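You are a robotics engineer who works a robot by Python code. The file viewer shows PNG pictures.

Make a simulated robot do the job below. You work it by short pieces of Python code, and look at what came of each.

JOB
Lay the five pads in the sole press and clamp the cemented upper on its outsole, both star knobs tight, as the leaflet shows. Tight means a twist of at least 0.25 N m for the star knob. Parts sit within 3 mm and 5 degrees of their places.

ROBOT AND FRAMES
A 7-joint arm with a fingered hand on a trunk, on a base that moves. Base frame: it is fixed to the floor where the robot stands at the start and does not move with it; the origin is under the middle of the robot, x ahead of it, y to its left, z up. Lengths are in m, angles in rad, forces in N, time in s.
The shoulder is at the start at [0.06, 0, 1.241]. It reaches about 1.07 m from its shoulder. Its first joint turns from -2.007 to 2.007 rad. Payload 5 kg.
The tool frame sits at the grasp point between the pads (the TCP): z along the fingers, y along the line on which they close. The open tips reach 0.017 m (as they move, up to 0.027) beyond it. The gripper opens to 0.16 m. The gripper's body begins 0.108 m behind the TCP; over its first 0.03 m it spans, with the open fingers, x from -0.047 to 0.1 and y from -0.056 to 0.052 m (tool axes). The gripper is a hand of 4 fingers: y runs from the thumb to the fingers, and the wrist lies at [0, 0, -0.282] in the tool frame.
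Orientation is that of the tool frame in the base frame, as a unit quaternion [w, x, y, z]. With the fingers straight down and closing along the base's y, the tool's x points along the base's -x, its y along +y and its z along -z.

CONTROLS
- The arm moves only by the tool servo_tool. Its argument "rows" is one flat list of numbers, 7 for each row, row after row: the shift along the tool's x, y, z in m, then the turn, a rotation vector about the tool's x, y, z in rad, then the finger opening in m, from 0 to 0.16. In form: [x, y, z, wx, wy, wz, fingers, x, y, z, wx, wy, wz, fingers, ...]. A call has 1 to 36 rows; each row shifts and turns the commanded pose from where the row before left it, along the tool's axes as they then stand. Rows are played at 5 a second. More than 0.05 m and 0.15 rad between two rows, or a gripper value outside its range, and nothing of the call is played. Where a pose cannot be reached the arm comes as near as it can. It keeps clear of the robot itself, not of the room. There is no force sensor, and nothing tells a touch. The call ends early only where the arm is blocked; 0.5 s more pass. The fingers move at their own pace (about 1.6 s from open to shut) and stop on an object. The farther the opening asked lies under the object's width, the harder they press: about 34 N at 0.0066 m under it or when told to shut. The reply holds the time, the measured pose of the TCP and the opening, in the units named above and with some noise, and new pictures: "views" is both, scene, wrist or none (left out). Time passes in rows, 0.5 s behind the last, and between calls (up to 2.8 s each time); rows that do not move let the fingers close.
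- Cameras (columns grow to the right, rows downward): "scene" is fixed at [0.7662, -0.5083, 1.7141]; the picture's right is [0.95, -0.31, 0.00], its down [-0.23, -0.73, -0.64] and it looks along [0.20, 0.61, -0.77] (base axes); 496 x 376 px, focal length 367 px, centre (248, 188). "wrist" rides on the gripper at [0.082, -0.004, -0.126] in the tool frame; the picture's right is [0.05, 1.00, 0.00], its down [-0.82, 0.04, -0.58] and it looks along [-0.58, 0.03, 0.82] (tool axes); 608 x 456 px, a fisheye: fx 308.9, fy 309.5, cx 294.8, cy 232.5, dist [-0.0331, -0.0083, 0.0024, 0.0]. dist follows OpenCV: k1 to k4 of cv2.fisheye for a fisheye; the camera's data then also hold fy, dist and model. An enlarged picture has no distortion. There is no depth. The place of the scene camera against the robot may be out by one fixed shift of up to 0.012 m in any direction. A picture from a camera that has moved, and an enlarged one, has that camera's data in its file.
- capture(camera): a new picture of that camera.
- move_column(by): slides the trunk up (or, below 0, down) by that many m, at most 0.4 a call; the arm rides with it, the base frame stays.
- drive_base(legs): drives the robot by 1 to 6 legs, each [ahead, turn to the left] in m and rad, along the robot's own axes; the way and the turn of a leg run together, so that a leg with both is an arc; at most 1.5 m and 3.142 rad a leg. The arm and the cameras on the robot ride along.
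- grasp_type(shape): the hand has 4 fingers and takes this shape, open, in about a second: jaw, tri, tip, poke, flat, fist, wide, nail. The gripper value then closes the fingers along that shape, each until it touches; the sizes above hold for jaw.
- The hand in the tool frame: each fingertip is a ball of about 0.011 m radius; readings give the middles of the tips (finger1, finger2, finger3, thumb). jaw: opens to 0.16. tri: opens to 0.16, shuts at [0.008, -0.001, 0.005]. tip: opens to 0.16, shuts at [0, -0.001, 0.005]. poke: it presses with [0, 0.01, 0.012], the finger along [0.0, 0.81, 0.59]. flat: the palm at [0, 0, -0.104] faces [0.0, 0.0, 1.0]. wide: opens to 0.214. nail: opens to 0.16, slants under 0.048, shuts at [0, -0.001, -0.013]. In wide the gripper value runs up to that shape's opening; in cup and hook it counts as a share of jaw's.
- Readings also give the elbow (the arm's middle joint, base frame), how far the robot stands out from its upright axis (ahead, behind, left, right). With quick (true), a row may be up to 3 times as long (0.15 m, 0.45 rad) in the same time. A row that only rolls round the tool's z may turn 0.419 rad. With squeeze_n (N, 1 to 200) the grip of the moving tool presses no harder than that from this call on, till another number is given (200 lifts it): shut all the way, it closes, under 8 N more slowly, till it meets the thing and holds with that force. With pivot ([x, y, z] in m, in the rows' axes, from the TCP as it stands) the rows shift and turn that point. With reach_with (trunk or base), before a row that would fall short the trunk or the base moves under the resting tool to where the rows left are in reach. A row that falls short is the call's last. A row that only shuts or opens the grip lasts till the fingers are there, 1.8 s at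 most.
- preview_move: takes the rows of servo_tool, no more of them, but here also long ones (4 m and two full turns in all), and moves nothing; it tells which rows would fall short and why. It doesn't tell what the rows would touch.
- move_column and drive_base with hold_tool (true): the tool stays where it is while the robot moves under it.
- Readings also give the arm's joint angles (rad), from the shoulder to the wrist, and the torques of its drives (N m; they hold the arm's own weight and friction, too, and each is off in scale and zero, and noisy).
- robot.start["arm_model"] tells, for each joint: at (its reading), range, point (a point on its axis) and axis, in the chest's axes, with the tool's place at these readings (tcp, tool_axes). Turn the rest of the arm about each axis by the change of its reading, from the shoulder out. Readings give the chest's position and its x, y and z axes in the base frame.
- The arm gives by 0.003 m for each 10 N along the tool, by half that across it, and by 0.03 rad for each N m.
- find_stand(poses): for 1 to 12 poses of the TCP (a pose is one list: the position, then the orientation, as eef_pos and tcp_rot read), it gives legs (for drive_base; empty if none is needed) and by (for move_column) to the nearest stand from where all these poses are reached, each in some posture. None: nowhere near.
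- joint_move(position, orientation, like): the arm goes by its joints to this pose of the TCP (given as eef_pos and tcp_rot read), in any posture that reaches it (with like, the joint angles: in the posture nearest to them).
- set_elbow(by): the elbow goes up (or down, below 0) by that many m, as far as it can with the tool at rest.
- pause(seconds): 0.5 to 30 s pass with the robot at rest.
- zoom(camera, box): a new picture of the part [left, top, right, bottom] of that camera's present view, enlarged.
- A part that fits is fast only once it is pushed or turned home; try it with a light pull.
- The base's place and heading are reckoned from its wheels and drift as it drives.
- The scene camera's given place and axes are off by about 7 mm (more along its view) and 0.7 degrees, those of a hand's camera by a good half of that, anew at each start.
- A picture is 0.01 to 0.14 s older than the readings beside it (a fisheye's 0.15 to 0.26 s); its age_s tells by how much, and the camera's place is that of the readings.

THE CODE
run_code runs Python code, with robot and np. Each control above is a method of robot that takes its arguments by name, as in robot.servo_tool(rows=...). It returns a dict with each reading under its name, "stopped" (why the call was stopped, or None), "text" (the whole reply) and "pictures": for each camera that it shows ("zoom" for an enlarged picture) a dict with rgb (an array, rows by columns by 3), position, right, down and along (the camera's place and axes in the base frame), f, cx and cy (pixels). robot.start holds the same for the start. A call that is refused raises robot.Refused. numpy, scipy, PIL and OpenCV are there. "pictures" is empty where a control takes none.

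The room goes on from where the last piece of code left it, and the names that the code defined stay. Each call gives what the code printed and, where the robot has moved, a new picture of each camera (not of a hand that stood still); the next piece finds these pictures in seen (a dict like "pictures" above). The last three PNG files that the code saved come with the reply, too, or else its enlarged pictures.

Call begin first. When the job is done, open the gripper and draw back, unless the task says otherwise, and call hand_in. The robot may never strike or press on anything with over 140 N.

Request:
begin()

```text
The code runs in /workdir/runs/start0.
time_s: 0.0
eef_pos: [0.388, -0.3387, 1.1874]
tcp_rot: [0.001, 0.0, 1.0, 0.0]
finger_gap: 0.1598
shape: jaw
fingertips: [[0.0301, 0.0896, 0.0066], [0.0003, 0.0896, 0.0069], [-0.0295, 0.0902, 0.007], [0.0004, -0.0925, 0.0039]]
joint angles: [1.508, 0.23, 0.805, 1.88, -0.552, 1.304, -2.569]
joint torques: [0.61, -17.63, 2.77, -12.78, -0.12, -0.12, -0.11]
elbow: [0.0955, -0.1151, 1.6086]
trunk travel left (down, up): [-0.85, 0.14]
robot x, y, heading: [0.0023, 0.0008, -0.001]
stands out: [0.455, 0.302, 0.345, 0.446]
chest position: [0.0001, 0.0, 1.2409]
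chest axes: [[1.0, 0.0, 0.0], [0.0, 1.0, 0.0], [0.0, 0.0, 1.0]]
at 0 s; pictures: scene, wrist
```

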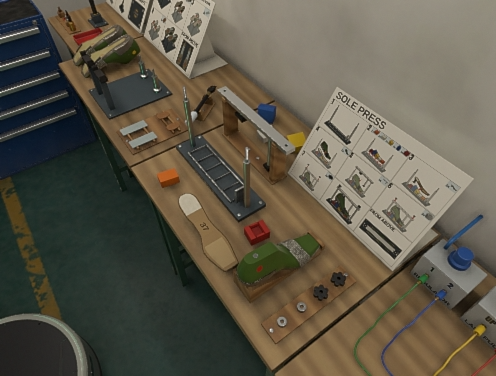

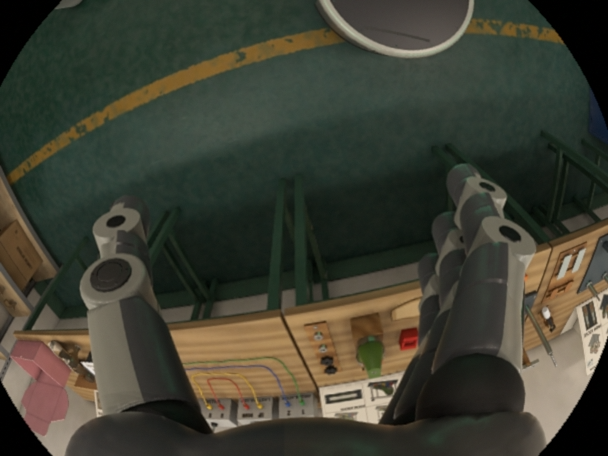

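```python
print(robot.start.keys())
for k,v in robot.start.items():
    if k not in ('pictures','text'): print(k,v)
for c,p in robot.start['pictures'].items():
    print(c,{k:v for k,v in p.items() if k!='rgb'})
from PIL import Image
r=robot.zoom(camera='scene',box=[285,80,480,275])
print(r['text'])
Image.fromarray(r['pictures']['zoom']['rgb']).save('leaf.png')
print(r['pictures']['zoom']['rgb'].shape)
r=robot.zoom(camera='scene',box=[150,75,320,245])
Image.fromarray(r['pictures']['zoom']['rgb']).save('press.png')
r=robot.zoom(camera='scene',box=[190,190,370,350])
Image.fromarray(r['pictures']['zoom']['rgb']).save('shoe.png')
```

```text
dict_keys(['stopped', 'text', 'time_s', 'eef_pos', 'tcp_rot', 'finger_gap', 'shape', 'fingertips', 'joint angles', 'joint torques', 'elbow', 'trunk travel left (down, up)', 'robot x, y, heading', 'stands out', 'chest position', 'chest axes', 'pictures', 'arm_model'])
stopped None
time_s 0.0
eef_pos [0.388, -0.3387, 1.1874]
tcp_rot [0.001, 0.0, 1.0, 0.0]
finger_gap 0.1598
shape jaw
fingertips [[0.0301, 0.0896, 0.0066], [0.0003, 0.0896, 0.0069], [-0.0295, 0.0902, 0.007], [0.0004, -0.0925, 0.0039]]
joint angles [1.508, 0.23, 0.805, 1.88, -0.552, 1.304, -2.569]
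joint torques [0.61, -17.63, 2.77, -12.78, -0.12, -0.12, -0.11]
elbow [0.0955, -0.1151, 1.6086]
trunk travel left (down, up) [-0.85, 0.14]
robot x, y, heading [0.0023, 0.0008, -0.001]
stands out [0.455, 0.302, 0.345, 0.446]
chest position [0.0001, 0.0, 1.2409]
chest axes [[1.0, 0.0, 0.0], [0.0, 1.0, 0.0], [0.0, 0.0, 1.0]]
arm_model {'at': [1.50884, 0.23091, 0.80372, 1.88007, -0.55065, 1.30411, -2.56947], 'range': [[-1.95477, 1.95477], [-0.31416, 2.70526], [-2.56563, 2.56563], [0.03491, 2.56563], [-2.86234, 2.86234], [-2.86234, 2.86234], [-3.00197, 3.00197]], 'point': [[0.06, 0.0001, -0.0999], [0.06, 0.0001, 0.0001], [0.0616, -0.0264, 0.113], [0.0955, -0.1132, 0.3704], [0.1958, -0.1961, 0.3489], [0.3883, -0.3379, 0.2292], [0.3883, -0.3379, 0.1592]], 'axis': [[0.0, 0.0, -1.0], [0.9981, 0.062, 0.0], [0.0142, -0.2284, 0.9735], [0.6492, 0.7425, 0.1648], [0.7201, -0.5303, -0.4475], [0.7283, 0.4681, -0.5005], [-0.0001, -0.0006, -1.0]], 'slides': [False, False, False, False, False, False, False], 'tcp': [0.3882, -0.338, -0.0525], 'tool_axes': [[-1.0, 0.0007, 0.0001], [0.0007, 1.0, -0.0006], [-0.0001, -0.0006, -1.0]]}
scene {'position': array([ 0.7662, -0.5083,  1.7141]), 'right': array([ 0.9523, -0.3053,  0.    ]), 'down': array([-0.2336, -0.7285, -0.644 ]), 'along': array([ 0.1966,  0.6132, -0.7651]), 'f': 366.9, 'cx': 248.0, 'cy': 188.0, 'age_s': 0.029}
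wrist {'position': array([ 0.3057, -0.3411,  1.3145]), 'right': array([-0.0515,  0.9987,  0.0012]), 'down': array([0.8147, 0.0413, 0.5784]), 'along': array([ 0.5776,  0.0307, -0.8158]), 'f': 308.9, 'cx': 294.8, 'cy': 232.5, 'fy': 309.5, 'dist': array([-0.0331, -0.0083,  0.0024,  0.    ]), 'model': 'fisheye', 'age_s': 0.174}
1.93 times; it has an f, cx and cy of its own
(376, 496, 3)
at 0 s; pictures: leaf.png, press.png, shoe.png
```

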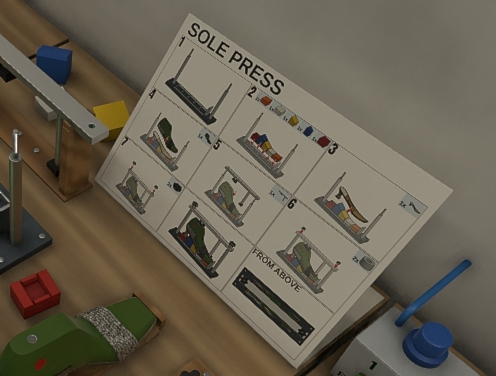

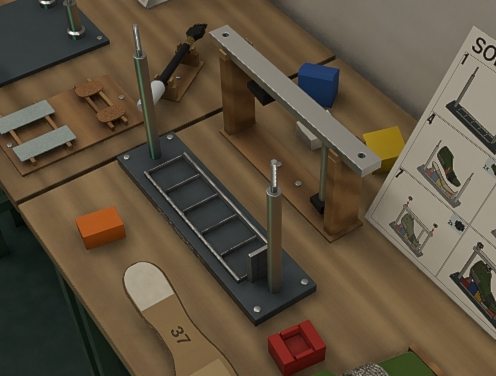

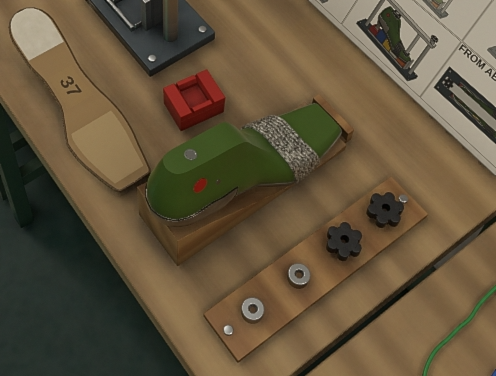

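```python
def Z(cam,box,name=None):
    r=robot.zoom(camera=cam,box=list(box))
    p=r['pictures']['zoom']
    if name: Image.fromarray(p['rgb']).save(name)
    return p
def up(a,s):
    return np.array(Image.fromarray(a).resize((int(a.shape[1]*s),int(a.shape[0]*s)),Image.LANCZOS))
def Zc(cx,cy,w=82):
    h=w*376/496
    return Z('scene',[cx-w/2,cy-h/2,cx+w/2,cy+h/2])
ims=[Zc(x,y,70)['rgb'] for x,y in [(342,122),(380,152),(420,182),(325,150),(357,180),(400,212),(310,178),(343,205),(385,238)]]
Image.fromarray(np.vstack([np.hstack(ims[0:2]),np.hstack(ims[2:4])])).save('a.png')
Image.fromarray(np.vstack([np.hstack(ims[4:6]),np.hstack(ims[6:8])])).save('b.png')
Image.fromarray(up(ims[8],2)).save('c.png')
```

```text
at 0 s; pictures: a.png, b.png, c.png
```

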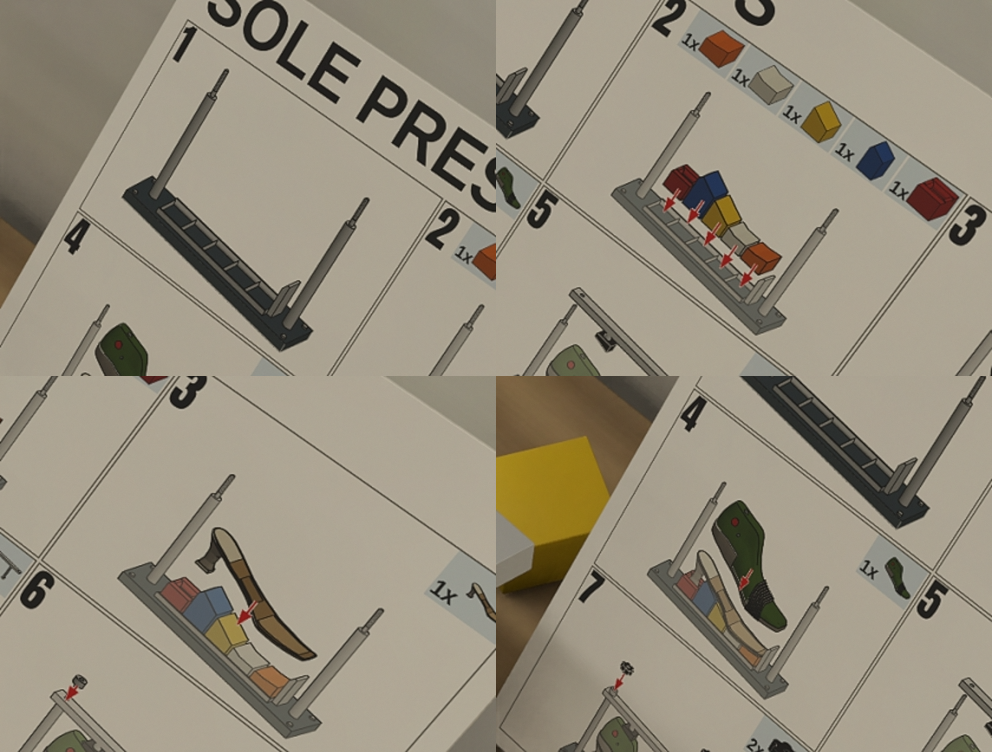

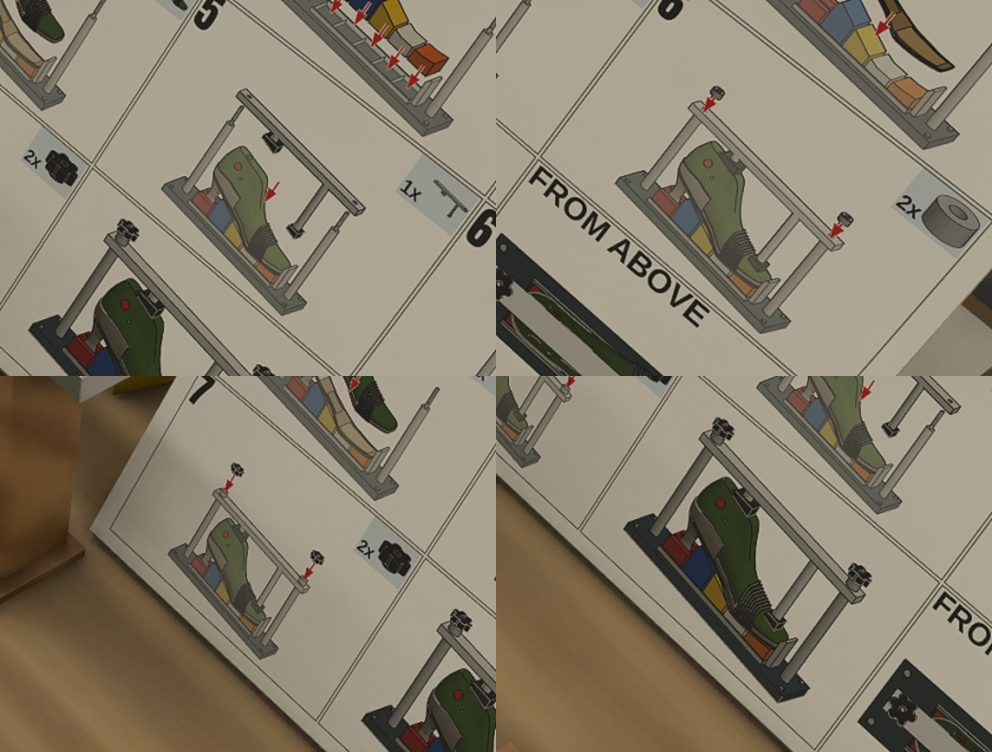

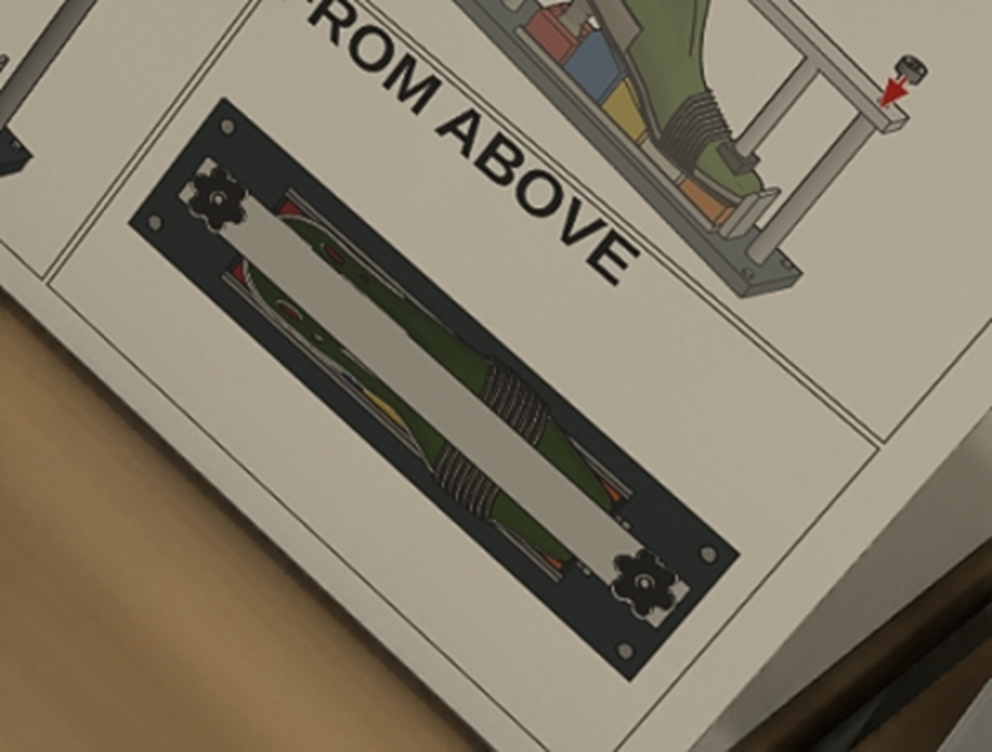

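```python
def grid(ims,n=2):
    rows=[np.hstack(ims[i:i+n]) for i in range(0,len(ims),n)]
    return np.vstack(rows)
def save(a,name): Image.fromarray(a).save(name)
ims=[Zc(x,y,w)['rgb'] for x,y,w in [(275,125,75),(168,178,50),(257,230,50),(232,195,70)]]
save(grid(ims),'a.png')
ims=[Zc(x,y,w)['rgb'] for x,y,w in [(205,230,110),(278,262,110),(308,305,105),(255,135,130)]]
save(grid(ims),'b.png')
ims=[Zc(x,y,w)['rgb'] for x,y,w in [(375,150,45),(415,190,50),(325,152,45),(385,138,50)]]
save(grid(ims),'c.png')
```

```text
at 0 s; pictures: a.png, b.png, c.png
```

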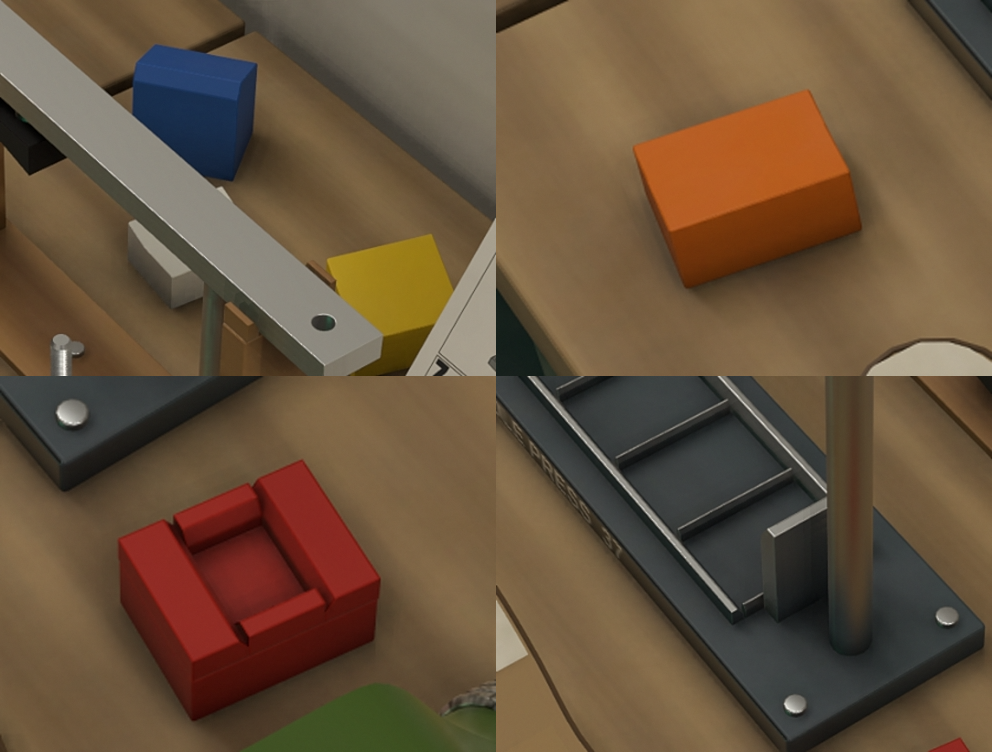

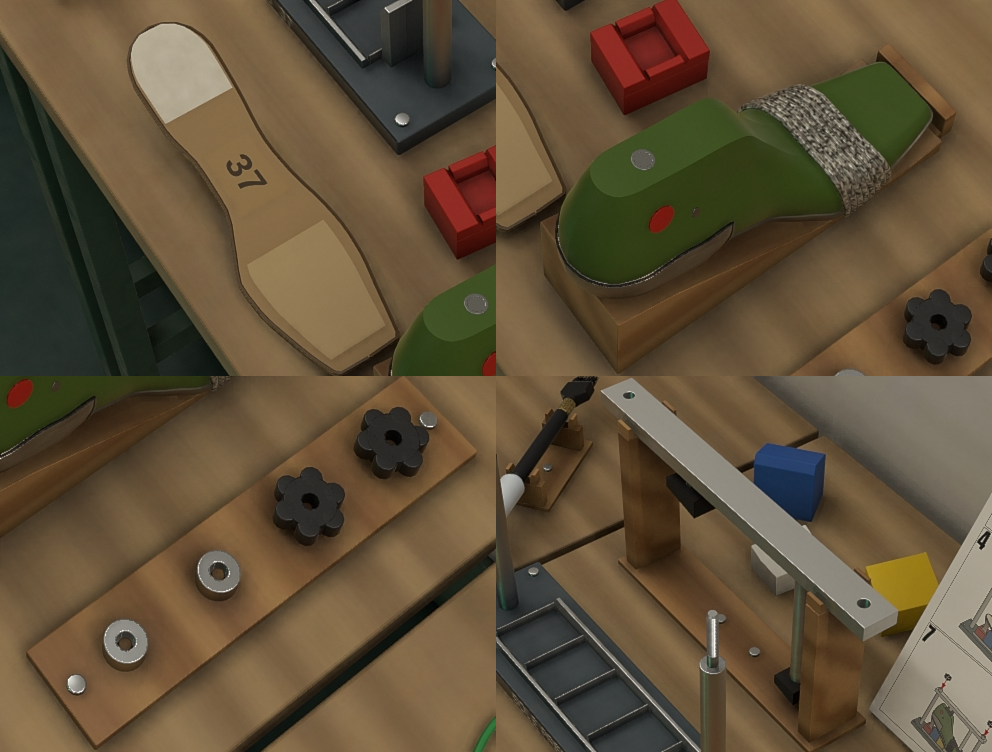

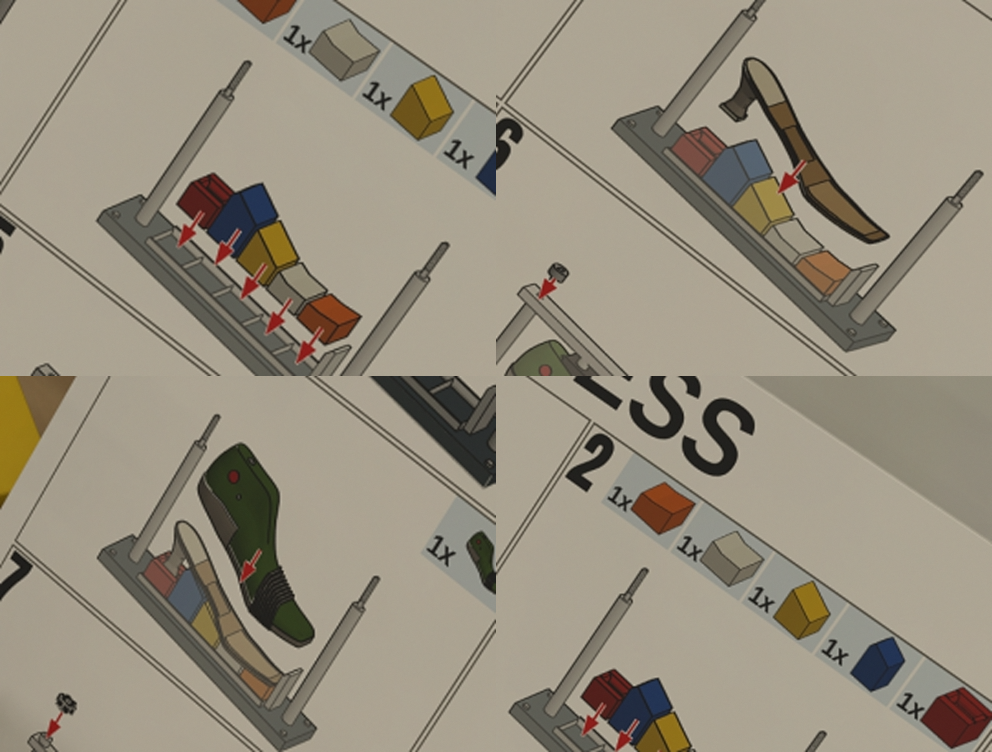

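```python
import cv2
from scipy.spatial.transform import Rotation as R
np.set_printoptions(precision=4,suppress=True,linewidth=160)
def ray(p,u,v):
    if p.get('model')=='fisheye':
        K=np.array([[p['f'],0,p['cx']],[0,p['fy'],p['cy']],[0,0,1.]])
        xd=(u-p['cx'])/p['f']; yd=(v-p['cy'])/p['fy']; td=np.hypot(xd,yd); k=p['dist']; t=td
        for i in range(20):
            t=td/(1+k[0]*t**2+k[1]*t**4+k[2]*t**6+k[3]*t**8)
        s=np.sin(t)/max(td,1e-9); d=np.array([xd*s,yd*s,np.cos(t)])
    else:
        d=np.array([(u-p['cx'])/p['f'],(v-p['cy'])/p.get('fy',p['f']),1.])
    d=d[0]*np.array(p['right'])+d[1]*np.array(p['down'])+d[2]*np.array(p['along'])
    return np.array(p['position']),d/np.linalg.norm(d)
def proj(p,X):
    X=np.atleast_2d(X)-p['position']
    c=np.stack([X@p['right'],X@p['down'],X@p['along']],1)
    if p.get('model')=='fisheye':
        r=np.hypot(c[:,0],c[:,1]); t=np.arctan2(r,c[:,2]); k=p['dist']
        td=t*(1+k[0]*t**2+k[1]*t**4+k[2]*t**6+k[3]*t**8)
        return np.stack([p['cx']+p['f']*td*c[:,0]/r,p['cy']+p['fy']*td*c[:,1]/r],1)
    return np.stack([p['cx']+p['f']*c[:,0]/c[:,2],p['cy']+p.get('fy',p['f'])*c[:,1]/c[:,2]],1)
def onz(p,u,v,z):
    o,d=ray(p,u,v); return o+d*(z-o[2])/d[2]
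def tri(obs):
    A=np.zeros((3,3));b=np.zeros(3);rs=[]
    for p,u,v in obs:
        o,d=ray(p,u,v);M=np.eye(3)-np.outer(d,d);A+=M;b+=M@o;rs.append((o,M))
    X=np.linalg.solve(A,b)
    return X,np.array([np.linalg.norm(M@(X-o)) for o,M in rs])
S0=robot.start['pictures']['scene'];W0=robot.start['pictures']['wrist']
pw=Z('wrist',[280,280,440,400],'a.png')
print({k:v for k,v in pw.items() if k!='rgb'},pw['rgb'].shape)
print(tri([(S0,257,229),(W0,409,338)]))
print(tri([(S0,282,321),(W0,318,337)]))
print(tri([(S0,274,371),(W0,284,311)]))
```

```text
{'position': array([ 0.3057, -0.3411,  1.3145]), 'right': array([-0.0515,  0.9987,  0.0012]), 'down': array([0.8147, 0.0413, 0.5784]), 'along': array([ 0.5776,  0.0307, -0.8158]), 'f': 946.4, 'cx': 51.0, 'cy': -90.1, 'age_s': 0.174} (608, 608, 3)
(array([0.9628, 0.0131, 0.8642]), array([0.0093, 0.0093]))
(array([ 0.9341, -0.2445,  0.8712]), array([0.0067, 0.0067]))
(array([ 0.8847, -0.33  ,  0.8303]), array([0.0073, 0.0073]))
at 0 s; pictures: a.png
```

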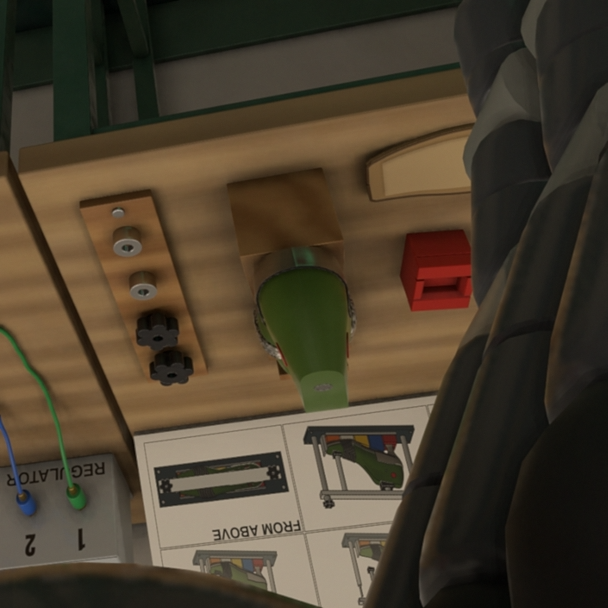

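```python
for n,(u,v,z) in dict(corner=(274,371,.84),corner2=(128,166,.84),far=(277,103,.84),farR=(440,235,.84),orange=(168,177,.86),red=(257,229,.865),blue=(266,110,.89),yellow=(296,140,.88),white=(263,135,.865),postL=(196,145,.855),postR=(247,208,.855),soleheel=(188,203,.9),soletoe=(230,268,.845),last=(260,256,.97),lasttoe=(316,238,.87),sp1=(282,321,.86),sp2=(301,308,.86),k1=(321,292,.86),k2=(339,279,.86),barL=(223,90,1.02),barR=(287,149,1.02),leaf1=(288,174,.84),leaf2=(393,269,.84)).items():
    print(n,onz(S0,u,v,z))
print(robot.start['text'])
```

```text
corner [ 0.8849 -0.3247  0.84  ]
corner2 [0.6449 0.4022 0.84  ]
far [1.2288 0.5672 0.84  ]
farR [ 1.452  -0.1369  0.84  ]
orange [0.7616 0.2952 0.86  ]
red [0.9628 0.0235 0.865 ]
blue [1.1506 0.4797 0.89  ]
yellow [1.1971 0.3108 0.88  ]
white [1.1064 0.3836 0.865 ]
postL [0.8771 0.4159 0.855 ]
postR [0.9608 0.1083 0.855 ]
soleheel [0.7984 0.1432 0.9   ]
soletoe [ 0.8612 -0.0578  0.845 ]
last [ 0.9214 -0.1144  0.97  ]
lasttoe [ 1.104  -0.0557  0.87  ]
sp1 [ 0.9374 -0.2339  0.86  ]
sp2 [ 0.9918 -0.2187  0.86  ]
k1 [ 1.0545 -0.1965  0.86  ]
k2 [ 1.1124 -0.1788  0.86  ]
barL [0.9934 0.4614 1.02  ]
barR [1.0877 0.1475 1.02  ]
leaf1 [1.1313 0.209  0.84  ]
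leaf2 [ 1.2685 -0.1887  0.84  ]
time_s: 0.0
eef_pos: [0.388, -0.3387, 1.1874]
tcp_rot: [0.001, 0.0, 1.0, 0.0]
finger_gap: 0.1598
shape: jaw
fingertips: [[0.0301, 0.0896, 0.0066], [0.0003, 0.0896, 0.0069], [-0.0295, 0.0902, 0.007], [0.0004, -0.0925, 0.0039]]
joint angles: [1.508, 0.23, 0.805, 1.88, -0.552, 1.304, -2.569]
joint torques: [0.61, -17.63, 2.77, -12.78, -0.12, -0.12, -0.11]
elbow: [0.0955, -0.1151, 1.6086]
trunk travel left (down, up): [-0.85, 0.14]
robot x, y, heading: [0.0023, 0.0008, -0.001]
stands out: [0.455, 0.302, 0.345, 0.446]
chest position: [0.0001, 0.0, 1.2409]
chest axes: [[1.0, 0.0, 0.0], [0.0, 1.0, 0.0], [0.0, 0.0, 1.0]]
at 0 s; pictures: none, as the robot has not moved
```

```python
p1=Z('wrist',[230,90,520,380],'a.png')
p2=Z('scene',[0,130,300,376],'b.png')
for u,v in [(317,3),(350,40),(420,55),(470,20)]:
    print([onz(W0,u,v,z)[:2] for z in (0.2,0.3,0.4)])
for u,v in [(0,320),(30,314),(70,330),(98,374)]:
    print([onz(S0,u,v,z)[:2] for z in (0.2,0.3,0.4)])
th=np.radians(18)
def Rtool(yaw):
    return R.from_euler('z',yaw)*R.from_quat([0,1,0,0])
def q(Rr):
    x=Rr.as_quat(); return [x[3],x[0],x[1],x[2]]
print(robot.find_stand(poses=[[1.15,0.48,0.88]+q(Rtool(th)),[1.197,0.31,0.88]+q(Rtool(th)),[0.937,-0.234,0.87]+q(Rtool(th)),[0.877,0.416,1.15]+q(Rtool(th))])['text'])
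```

```text
[array([ 0.1424, -0.273 ]), array([ 0.157 , -0.2791]), array([ 0.1717, -0.2852])]
[array([ 0.2718, -0.1504]), array([ 0.2748, -0.1675]), array([ 0.2779, -0.1846])]
[array([0.2814, 0.1158]), array([0.2835, 0.0748]), array([0.2857, 0.0338])]
[array([0.074 , 0.3152]), array([0.0948, 0.2563]), array([0.1156, 0.1974])]
[array([-0.0406,  0.3385]), array([0.0127, 0.2826]), array([0.066 , 0.2266])]
[array([0.0762, 0.3275]), array([0.1218, 0.2723]), array([0.1674, 0.2171])]
[array([0.2351, 0.2072]), array([0.2702, 0.16  ]), array([0.3052, 0.1127])]
[array([0.3346, 0.0031]), array([ 0.3631, -0.0307]), array([ 0.3916, -0.0644])]
legs: [[0.675, 0.0], [0.0, 0.262]]
by: 0.0
at 0 s; pictures: scene, wrist, a.png, b.png
```

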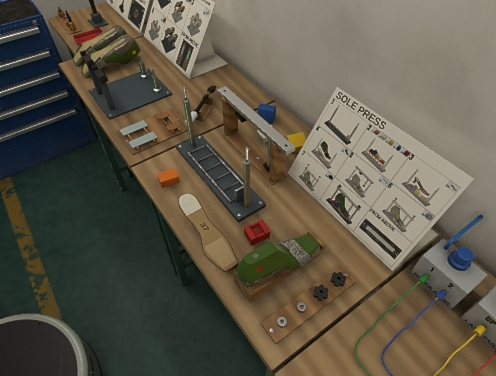

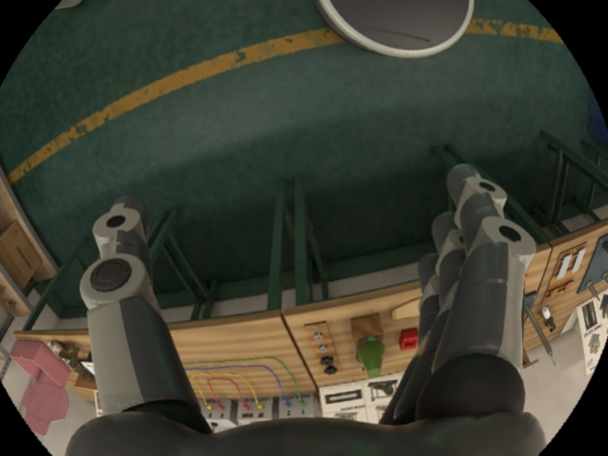

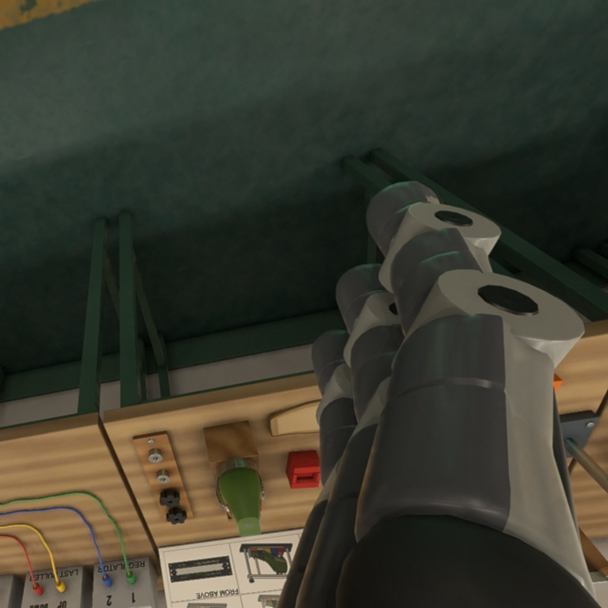

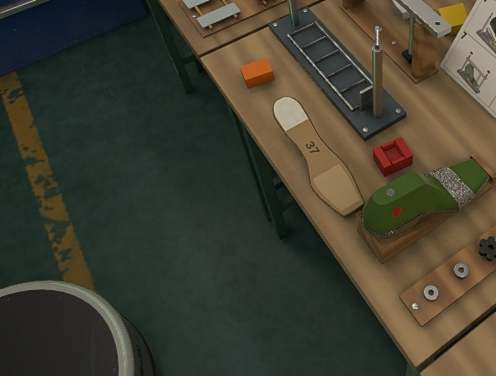

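```python
print(onz(W0,297,177,0),onz(W0,440,148,0),onz(S0,183,281,0))
r=robot.drive_base(legs=[[0,0.07],[0.40,0],[0,0.245]])
print(r['text'])
```

```text
[ 0.9187 -0.2977  0.    ] [0.7025 0.3827 0.    ] [0.7084 0.3828 0.    ]
time_s: 4.1
eef_pos: [0.8827, -0.1766, 1.1878]
tcp_rot: [0.0, -0.151, 0.989, 0.0]
finger_gap: 0.1598
shape: jaw
fingertips: [[0.0299, 0.0899, 0.0061], [-0.0001, 0.09, 0.0058], [-0.0299, 0.09, 0.0062], [0.0004, -0.0925, 0.0039]]
joint angles: [1.508, 0.23, 0.803, 1.88, -0.55, 1.304, -2.569]
joint torques: [-0.18, -16.85, 2.85, -12.68, -0.1, 0.01, -0.02]
elbow: [0.5362, -0.0508, 1.6109]
trunk travel left (down, up): [-0.85, 0.14]
robot x, y, heading: [0.4111, 0.0317, 0.308]
stands out: [0.455, 0.302, 0.345, 0.446]
chest position: [0.4106, 0.0304, 1.2402]
chest axes: [[0.9534, 0.3016, -0.0002], [-0.3016, 0.9534, 0.0], [0.0002, 0.0001, 1.0]]
at 4 s; pictures: scene, wrist
```

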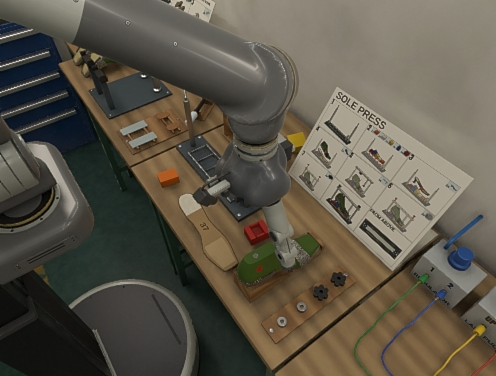

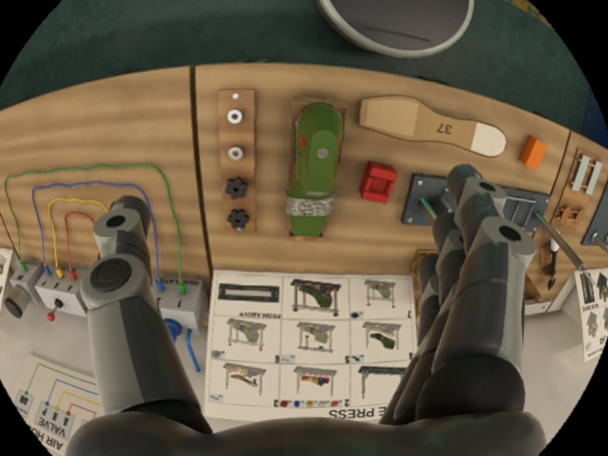

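```python
W1=seen['wrist']
def rot180(a): return np.ascontiguousarray(a[::-1,::-1])
def Zw(cx,cy,w): return Z('wrist',[cx-w/2,cy-w/2,cx+w/2,cy+w/2])
save(np.hstack([rot180(Zw(315,385,64)['rgb']),rot180(Zw(247,380,64)['rgb'])]),'a.png')
save(np.hstack([rot180(Zw(315,297,64)['rgb']),rot180(Zw(380,338,64)['rgb'])]),'b.png')
save(np.hstack([rot180(Zw(315,338,64)['rgb']),rot180(Zw(248,293,70)['rgb'])]),'c.png')
```

```text
at 4 s; pictures: a.png, b.png, c.png
```

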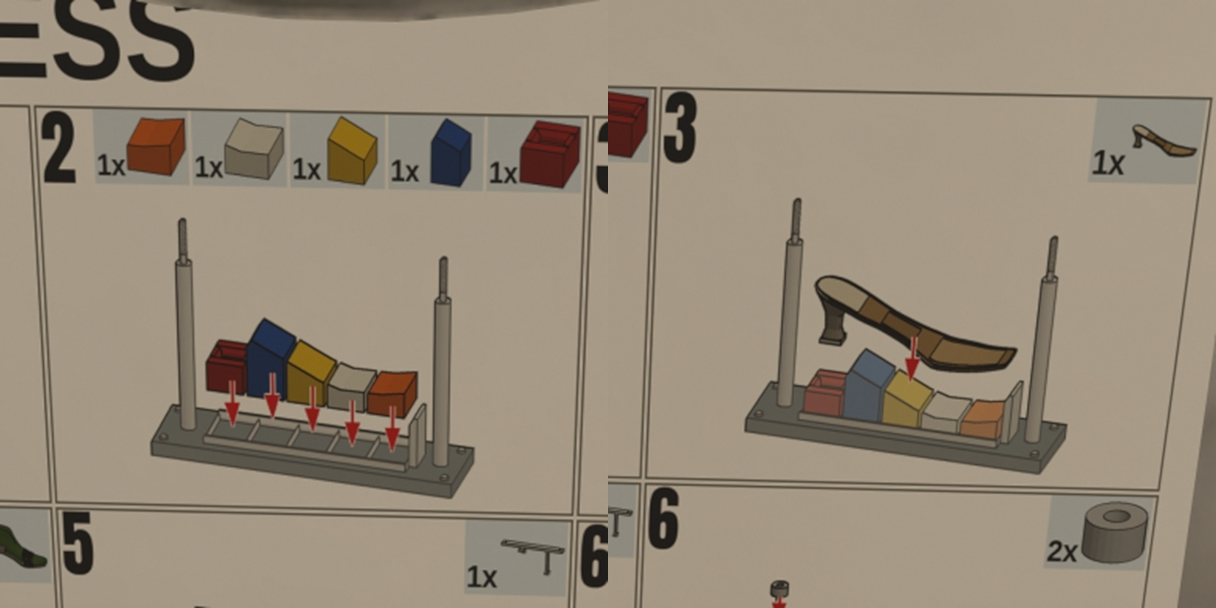

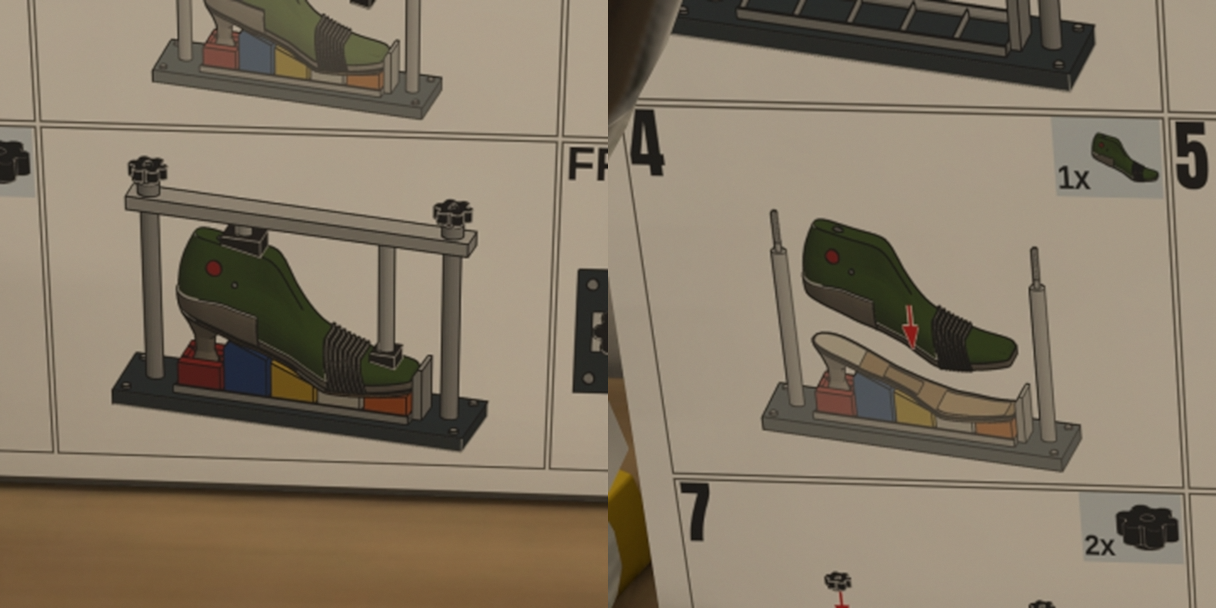

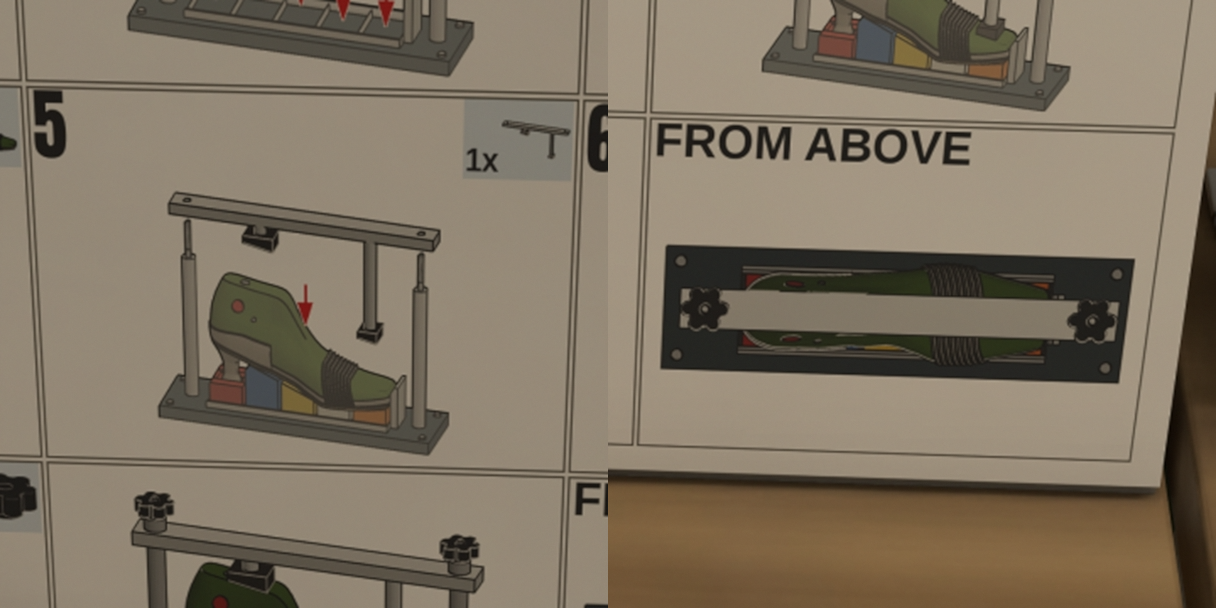

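```python
TH=np.radians(18.0)
RB=R.from_euler('z',TH); RBi=RB.inv()
def cvt(p):
    p=dict(p)
    for k in ('position','right','down','along'): p[k]=RBi.apply(np.array(p[k],float))
    return p
last={}
def upd(r):
    if r.get('eef_pos') is not None:
        last.update(r)
    return r
def pose(r=None):
    r=r or last
    w,x,y,z=r['tcp_rot']
    return RBi.apply(r['eef_pos']),RBi*R.from_quat([x,y,z,w])
DOWN=R.from_quat([0,1,0,0])
def ori(yaw=0,tilt_y=0,tilt_x=0):
    # degrees; yaw about the vertical, then turns about the tool's own y and x
    return R.from_euler('z',yaw,degrees=True)*DOWN*R.from_euler('y',tilt_y,degrees=True)*R.from_euler('x',tilt_x,degrees=True)
r=robot.capture(camera='wrist'); print(r.keys()); print(r['text'])
P=[]
for i in range(6):
    r=upd(robot.pause(seconds=0.5)); P.append(list(r['eef_pos'])+list(r['tcp_rot']))
print(np.array(P))
C=[]
for i in range(5):
    p=robot.capture(camera='wrist')['pictures']['wrist']; C.append(np.r_[p['position'],p['right'],p['along']])
print(np.array(C))
for s in ('tri','tip','nail','fist','flat','jaw'):
    r=upd(robot.grasp_type(shape=s)); print(s,r['finger_gap'],r['fingertips'])
    if s in('tri','tip','fist'):
        save(robot.capture(camera='wrist')['pictures']['wrist']['rgb'],s+'.png')
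```

```text
dict_keys(['stopped', 'text', 'taken', 'pictures'])
taken
[[ 0.8826 -0.1769  1.1878  0.     -0.151   0.989   0.    ]
 [ 0.8826 -0.1769  1.1879  0.     -0.151   0.989   0.    ]
 [ 0.8826 -0.1768  1.1879  0.     -0.151   0.989   0.    ]
 [ 0.8826 -0.1768  1.1879  0.     -0.151   0.989   0.    ]
 [ 0.8826 -0.1768  1.1879  0.     -0.151   0.989   0.    ]
 [ 0.8826 -0.1769  1.1879  0.     -0.151   0.989   0.    ]]
[[ 0.8039 -0.2043  1.3146 -0.3503  0.9367 -0.003   0.5414  0.1999 -0.8166]
 [ 0.8039 -0.2043  1.3146 -0.3503  0.9367 -0.003   0.5414  0.1999 -0.8166]
 [ 0.8039 -0.2043  1.3146 -0.3503  0.9367 -0.003   0.5414  0.1999 -0.8166]
 [ 0.8039 -0.2043  1.3146 -0.3503  0.9367 -0.003   0.5414  0.1999 -0.8166]
 [ 0.8039 -0.2043  1.3146 -0.3503  0.9367 -0.003   0.5414  0.1999 -0.8166]]
tri 0.1598 [[0.0299, 0.0899, 0.0061], [-0.0001, 0.09, 0.0058], [-0.029, 0.1238, -0.0135], [-0.0002, -0.0931, 0.0041]]
tip 0.1598 [[0.0305, 0.1237, -0.0146], [-0.0001, 0.09, 0.0058], [-0.03, 0.1219, -0.0134], [-0.0002, -0.0931, 0.0041]]
nail 0.1598 [[0.0297, 0.1205, -0.0117], [-0.0001, 0.09, 0.0058], [-0.0298, 0.1228, -0.0132], [-0.0002, -0.0931, 0.0041]]
fist 0.0001 [[0.0301, -0.0494, -0.1154], [-0.0002, 0.004, 0.0104], [-0.0302, -0.0501, -0.1192], [0.0007, -0.0084, 0.0017]]
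flat 0.1524 [[0.0302, 0.0052, 0.0152], [-0.0002, 0.0391, 0.0196], [-0.0295, 0.0051, 0.0148], [-0.0004, 0.0249, 0.0018]]
jaw 0.1599 [[0.0296, 0.0827, 0.0093], [-0.0001, 0.0887, 0.0071], [-0.0291, 0.0844, 0.0087], [-0.0006, -0.0804, 0.0086]]
at 13 s; pictures: scene, wrist, tri.png, tip.png, fist.png
```

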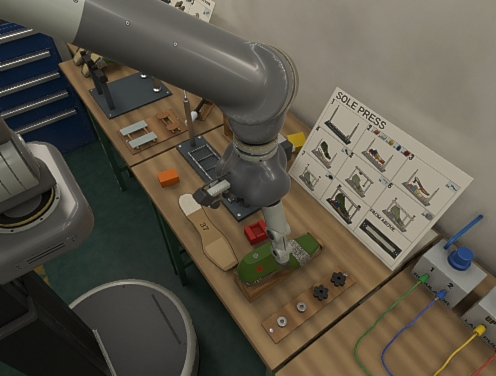

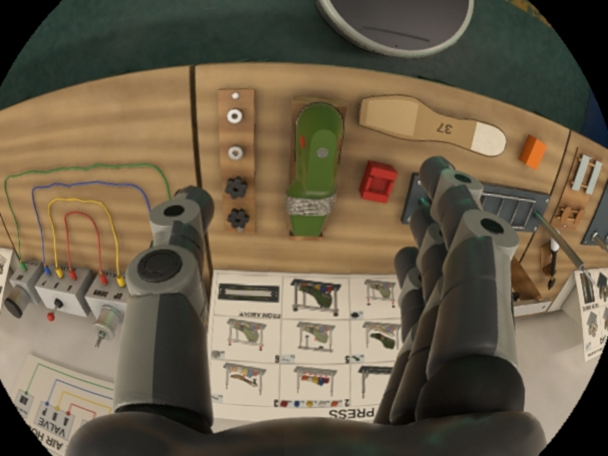

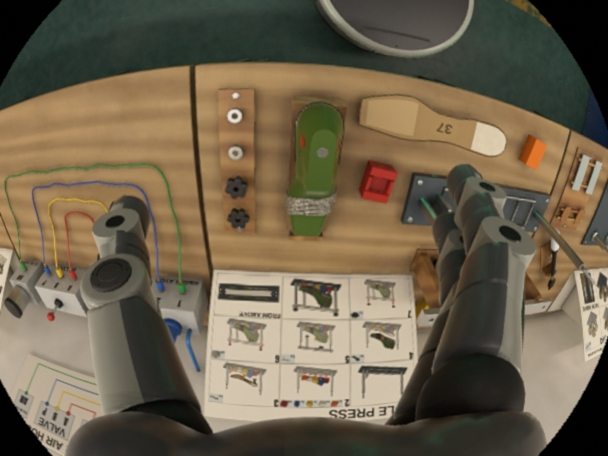

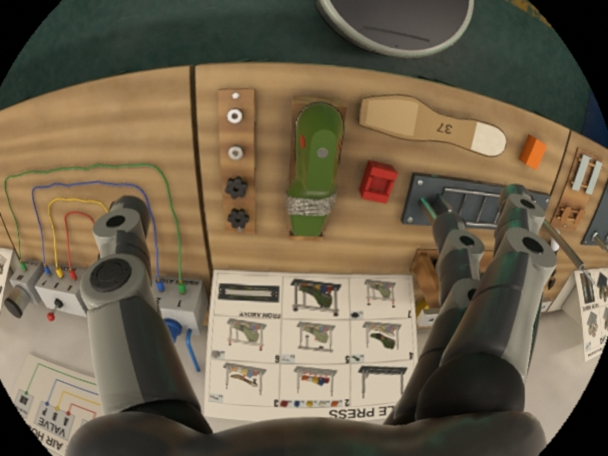

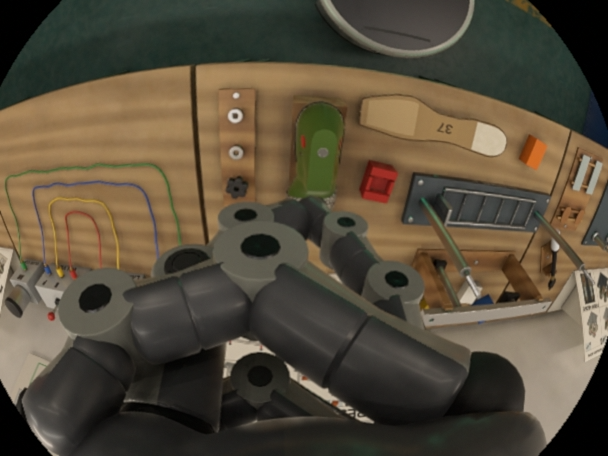

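```python
print('chest front',RBi.apply(onz(S0,92,222,1.1)))
r=upd(robot.drive_base(legs=[[0.09,0]]))
print(r['text'])
# exact tool orientation from the camera axes (4 decimals) through the fixed mount
def camR(p): return R.from_matrix(np.stack([p['right'],p['down'],p['along']],1))
MOUNT_R=R.from_matrix(np.array(robot.start['arm_model']['tool_axes']).T).inv()*camR(W0)
print(MOUNT_R.as_matrix().T)
def rows_to(p0,R0,p1,R1,g0,g1,step=0.03,rstep=0.12,nmin=1):
    dp=np.array(p1)-p0; rv=(R0.inv()*R1).as_rotvec()
    n=max(nmin,int(np.ceil(np.linalg.norm(dp)/step)),int(np.ceil(np.linalg.norm(rv)/rstep)))
    rows=[];Rc=R0
    for i in range(n):
        rows.append(list(Rc.inv().apply(dp/n))+list(rv/n)+[g0+(g1-g0)*(i+1)/n])
        Rc=Rc*R.from_rotvec(rv/n)
    return rows
def flat(rows): return [float(x) for rr in rows for x in rr]
G={'g':0.16}
def show(r=None):
    r=r or last
    p,Rr=pose(r)
    print('t',r['time_s'],'p',p,'ypr',(Rr*DOWN.inv()).as_euler('ZYX',degrees=True).round(2),'gap',r['finger_gap'],'q',r['joint angles'],'stop',r['stopped'])
def prev(p1,R1,p0=None,R0=None):
    if p0 is None: p0,R0=pose()
    r=robot.preview_move(rows=flat(rows_to(p0,R0,p1,R1,G['g'],G['g'],step=0.1,rstep=0.3)))
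    return r['text']
show()
print(prev([1.24,0.10,1.19],ori(0)))
print(prev([1.24,0.10,0.88],ori(0)))
print(prev([0.8,-0.2,0.88],ori(90)))
print(prev([0.8,-0.2,0.88],ori(-90)))
```

```text
chest front [ 0.5642 -0.1889  1.1   ]
time_s: 15.0
eef_pos: [0.9703, -0.1474, 1.1872]
tcp_rot: [-0.001, -0.152, 0.988, 0.0]
finger_gap: 0.1599
shape: jaw
fingertips: [[0.0304, 0.0899, 0.0073], [0.0001, 0.0893, 0.0055], [-0.0298, 0.0918, 0.0059], [0.0001, -0.0922, 0.0036]]
joint angles: [1.508, 0.23, 0.803, 1.88, -0.55, 1.304, -2.569]
joint torques: [0.54, -17.69, 2.64, -12.45, -0.07, -0.16, -0.17]
elbow: [0.6223, -0.0226, 1.6135]
trunk travel left (down, up): [-0.85, 0.14]
robot x, y, heading: [0.4968, 0.0564, 0.308]
stands out: [0.455, 0.302, 0.345, 0.447]
chest position: [0.4973, 0.058, 1.2403]
chest axes: [[0.9532, 0.3024, -0.0003], [-0.3024, 0.9532, 0.0001], [0.0003, 0.0, 1.0]]
[[ 0.0522  0.9986 -0.0018]
 [-0.8146  0.0415 -0.5785]
 [-0.5776  0.0316  0.8157]]
t 15.0 p [ 0.8773 -0.44    1.1872] ypr [-0.51  0.11  0.02] gap 0.1599 q [1.508, 0.23, 0.803, 1.88, -0.55, 1.304, -2.569] stop None
every row is in reach
fingertips at the last pose, as now bent (base frame): [[1.09, 0.555, 1.184], [1.119, 0.564, 1.185], [1.147, 0.574, 1.185], [1.175, 0.39, 1.187]]
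every row is in reach
fingertips at the last pose, as now bent (base frame): [[1.091, 0.555, 0.874], [1.119, 0.564, 0.875], [1.148, 0.574, 0.875], [1.176, 0.39, 0.877]]
would fall short: row 6 (row 6: joint 4 at its end (1 is at the shoulder); short by 0.062 m and 0.262 rad; the last pose is in reach with the trunk moved by 0.05 m; with reach_with the robot looks for a place from which the rows are in reach)
fingertips at the last pose, as now bent (base frame): [[0.746, 0.0, 0.873], [0.737, 0.029, 0.874], [0.726, 0.057, 0.874], [0.911, 0.085, 0.877]]
would fall short: row 6 (row 6: joint 4 at its end (1 is at the shoulder); short by 0.062 m and 0.244 rad; the last pose is in reach with the trunk moved by 0.05 m; with reach_with the robot looks for a place from which the rows are in reach)
fingertips at the last pose, as now bent (base frame): [[0.898, 0.113, 0.874], [0.908, 0.085, 0.875], [0.918, 0.056, 0.875], [0.734, 0.028, 0.877]]
at 15 s; pictures: scene, wrist
```

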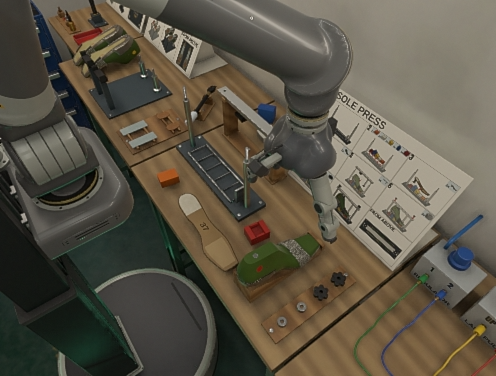

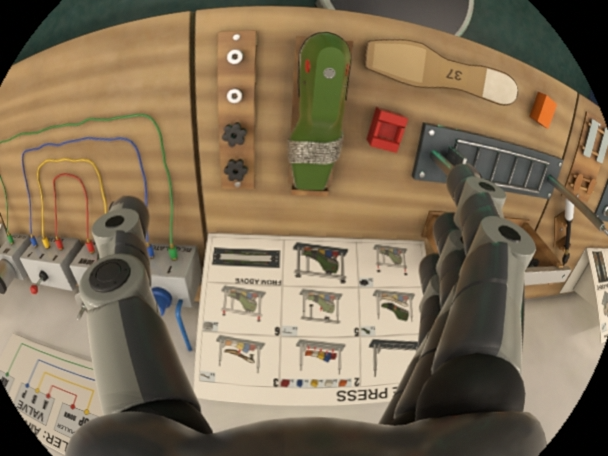

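```python
r=upd(robot.move_column(by=0.09)); show()
VIEWS=[]
def cap(store=True):
    p=cvt(robot.capture(camera='wrist')['pictures']['wrist'])
    if store: VIEWS.append(p)
    return p
def servo(rows,**kw):
    out=None
    for i in range(0,len(rows),36):
        out=upd(robot.servo_tool(rows=flat(rows[i:i+36]),**kw))
        if out['stopped']: 
            print('STOPPED',out['stopped']); break
    return out
def move(p1,R1=None,g=None,step=0.03,rstep=0.12,hold=1,quiet=False,**kw):
    p0,R0=pose()
    if R1 is None: R1=R0
    g0=G['g']; g1=g0 if g is None else g
    rows=rows_to(p0,R0,np.array(p1,float),R1,g0,g1,step,rstep)+[[0]*6+[g1]]*hold
    G['g']=g1
    r=servo(rows,**kw)
    p,Rr=pose()
    if not quiet: print('err mm',((p-p1)*1000).round(1),'deg',np.degrees((Rr*R1.inv()).as_rotvec()).round(2),'gap',r['finger_gap'],'q',r['joint angles'])
    return r
cap()
move([0.95,-0.2,1.22],ori(0))
move([0.95,-0.2,1.22],ori(0))
move([0.95,-0.2,1.22],ori(0))
print(last['text'])
cap()
move([0.98,0.0,1.22],ori(0))
p=cap()
```

```text
t 16.7 p [ 0.8768 -0.4396  1.2779] ypr [-0.51  0.11  0.02] gap 0.1599 q [1.506, 0.229, 0.799, 1.876, -0.55, 1.309, -2.574] stop None
err mm [-1.7  0.3  0.9] deg [-0.11  0.02 -0.05] gap 0.1599 q [1.147, 0.162, 0.969, 2.136, -0.461, 1.073, -1.944]
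err mm [ 0.7 -1.2  0.4] deg [-0.13 -0.1  -0.05] gap 0.1599 q [1.145, 0.166, 0.967, 2.135, -0.464, 1.075, -1.944]
err mm [-0.3  0.4  0.9] deg [-0.13 -0.1  -0.05] gap 0.1599 q [1.143, 0.166, 0.969, 2.136, -0.463, 1.073, -1.941]
time_s: 19.9
eef_pos: [0.9649, 0.1036, 1.2209]
tcp_rot: [0.001, -0.156, 0.988, -0.001]
finger_gap: 0.1599
shape: jaw
fingertips: [[0.0304, 0.0899, 0.0073], [0.0001, 0.0893, 0.0055], [-0.0298, 0.0918, 0.0059], [0.0001, -0.0922, 0.0036]]
joint angles: [1.143, 0.166, 0.969, 2.136, -0.463, 1.073, -1.941]
joint torques: [-0.3, -12.78, 2.49, -11.73, -0.11, -0.07, -0.22]
elbow: [0.6359, 0.0346, 1.7083]
joints allow a turn about the tool's z of: [5.061, -1.396]
trunk travel left (down, up): [-0.94, 0.05]
robot x, y, heading: [0.4967, 0.0564, 0.308]
stands out: [0.519, 0.302, 0.345, 0.345]
chest position: [0.4961, 0.0575, 1.3318]
chest axes: [[0.9532, 0.3024, -0.0001], [-0.3024, 0.9532, 0.0], [0.0001, 0.0001, 1.0]]
err mm [-1.9  0.9 -1.4] deg [0.49 0.15 0.42] gap 0.1599 q [0.686, 0.288, 1.035, 2.054, -0.6, 1.121, -1.384]
at 22 s; pictures: scene, wrist
```

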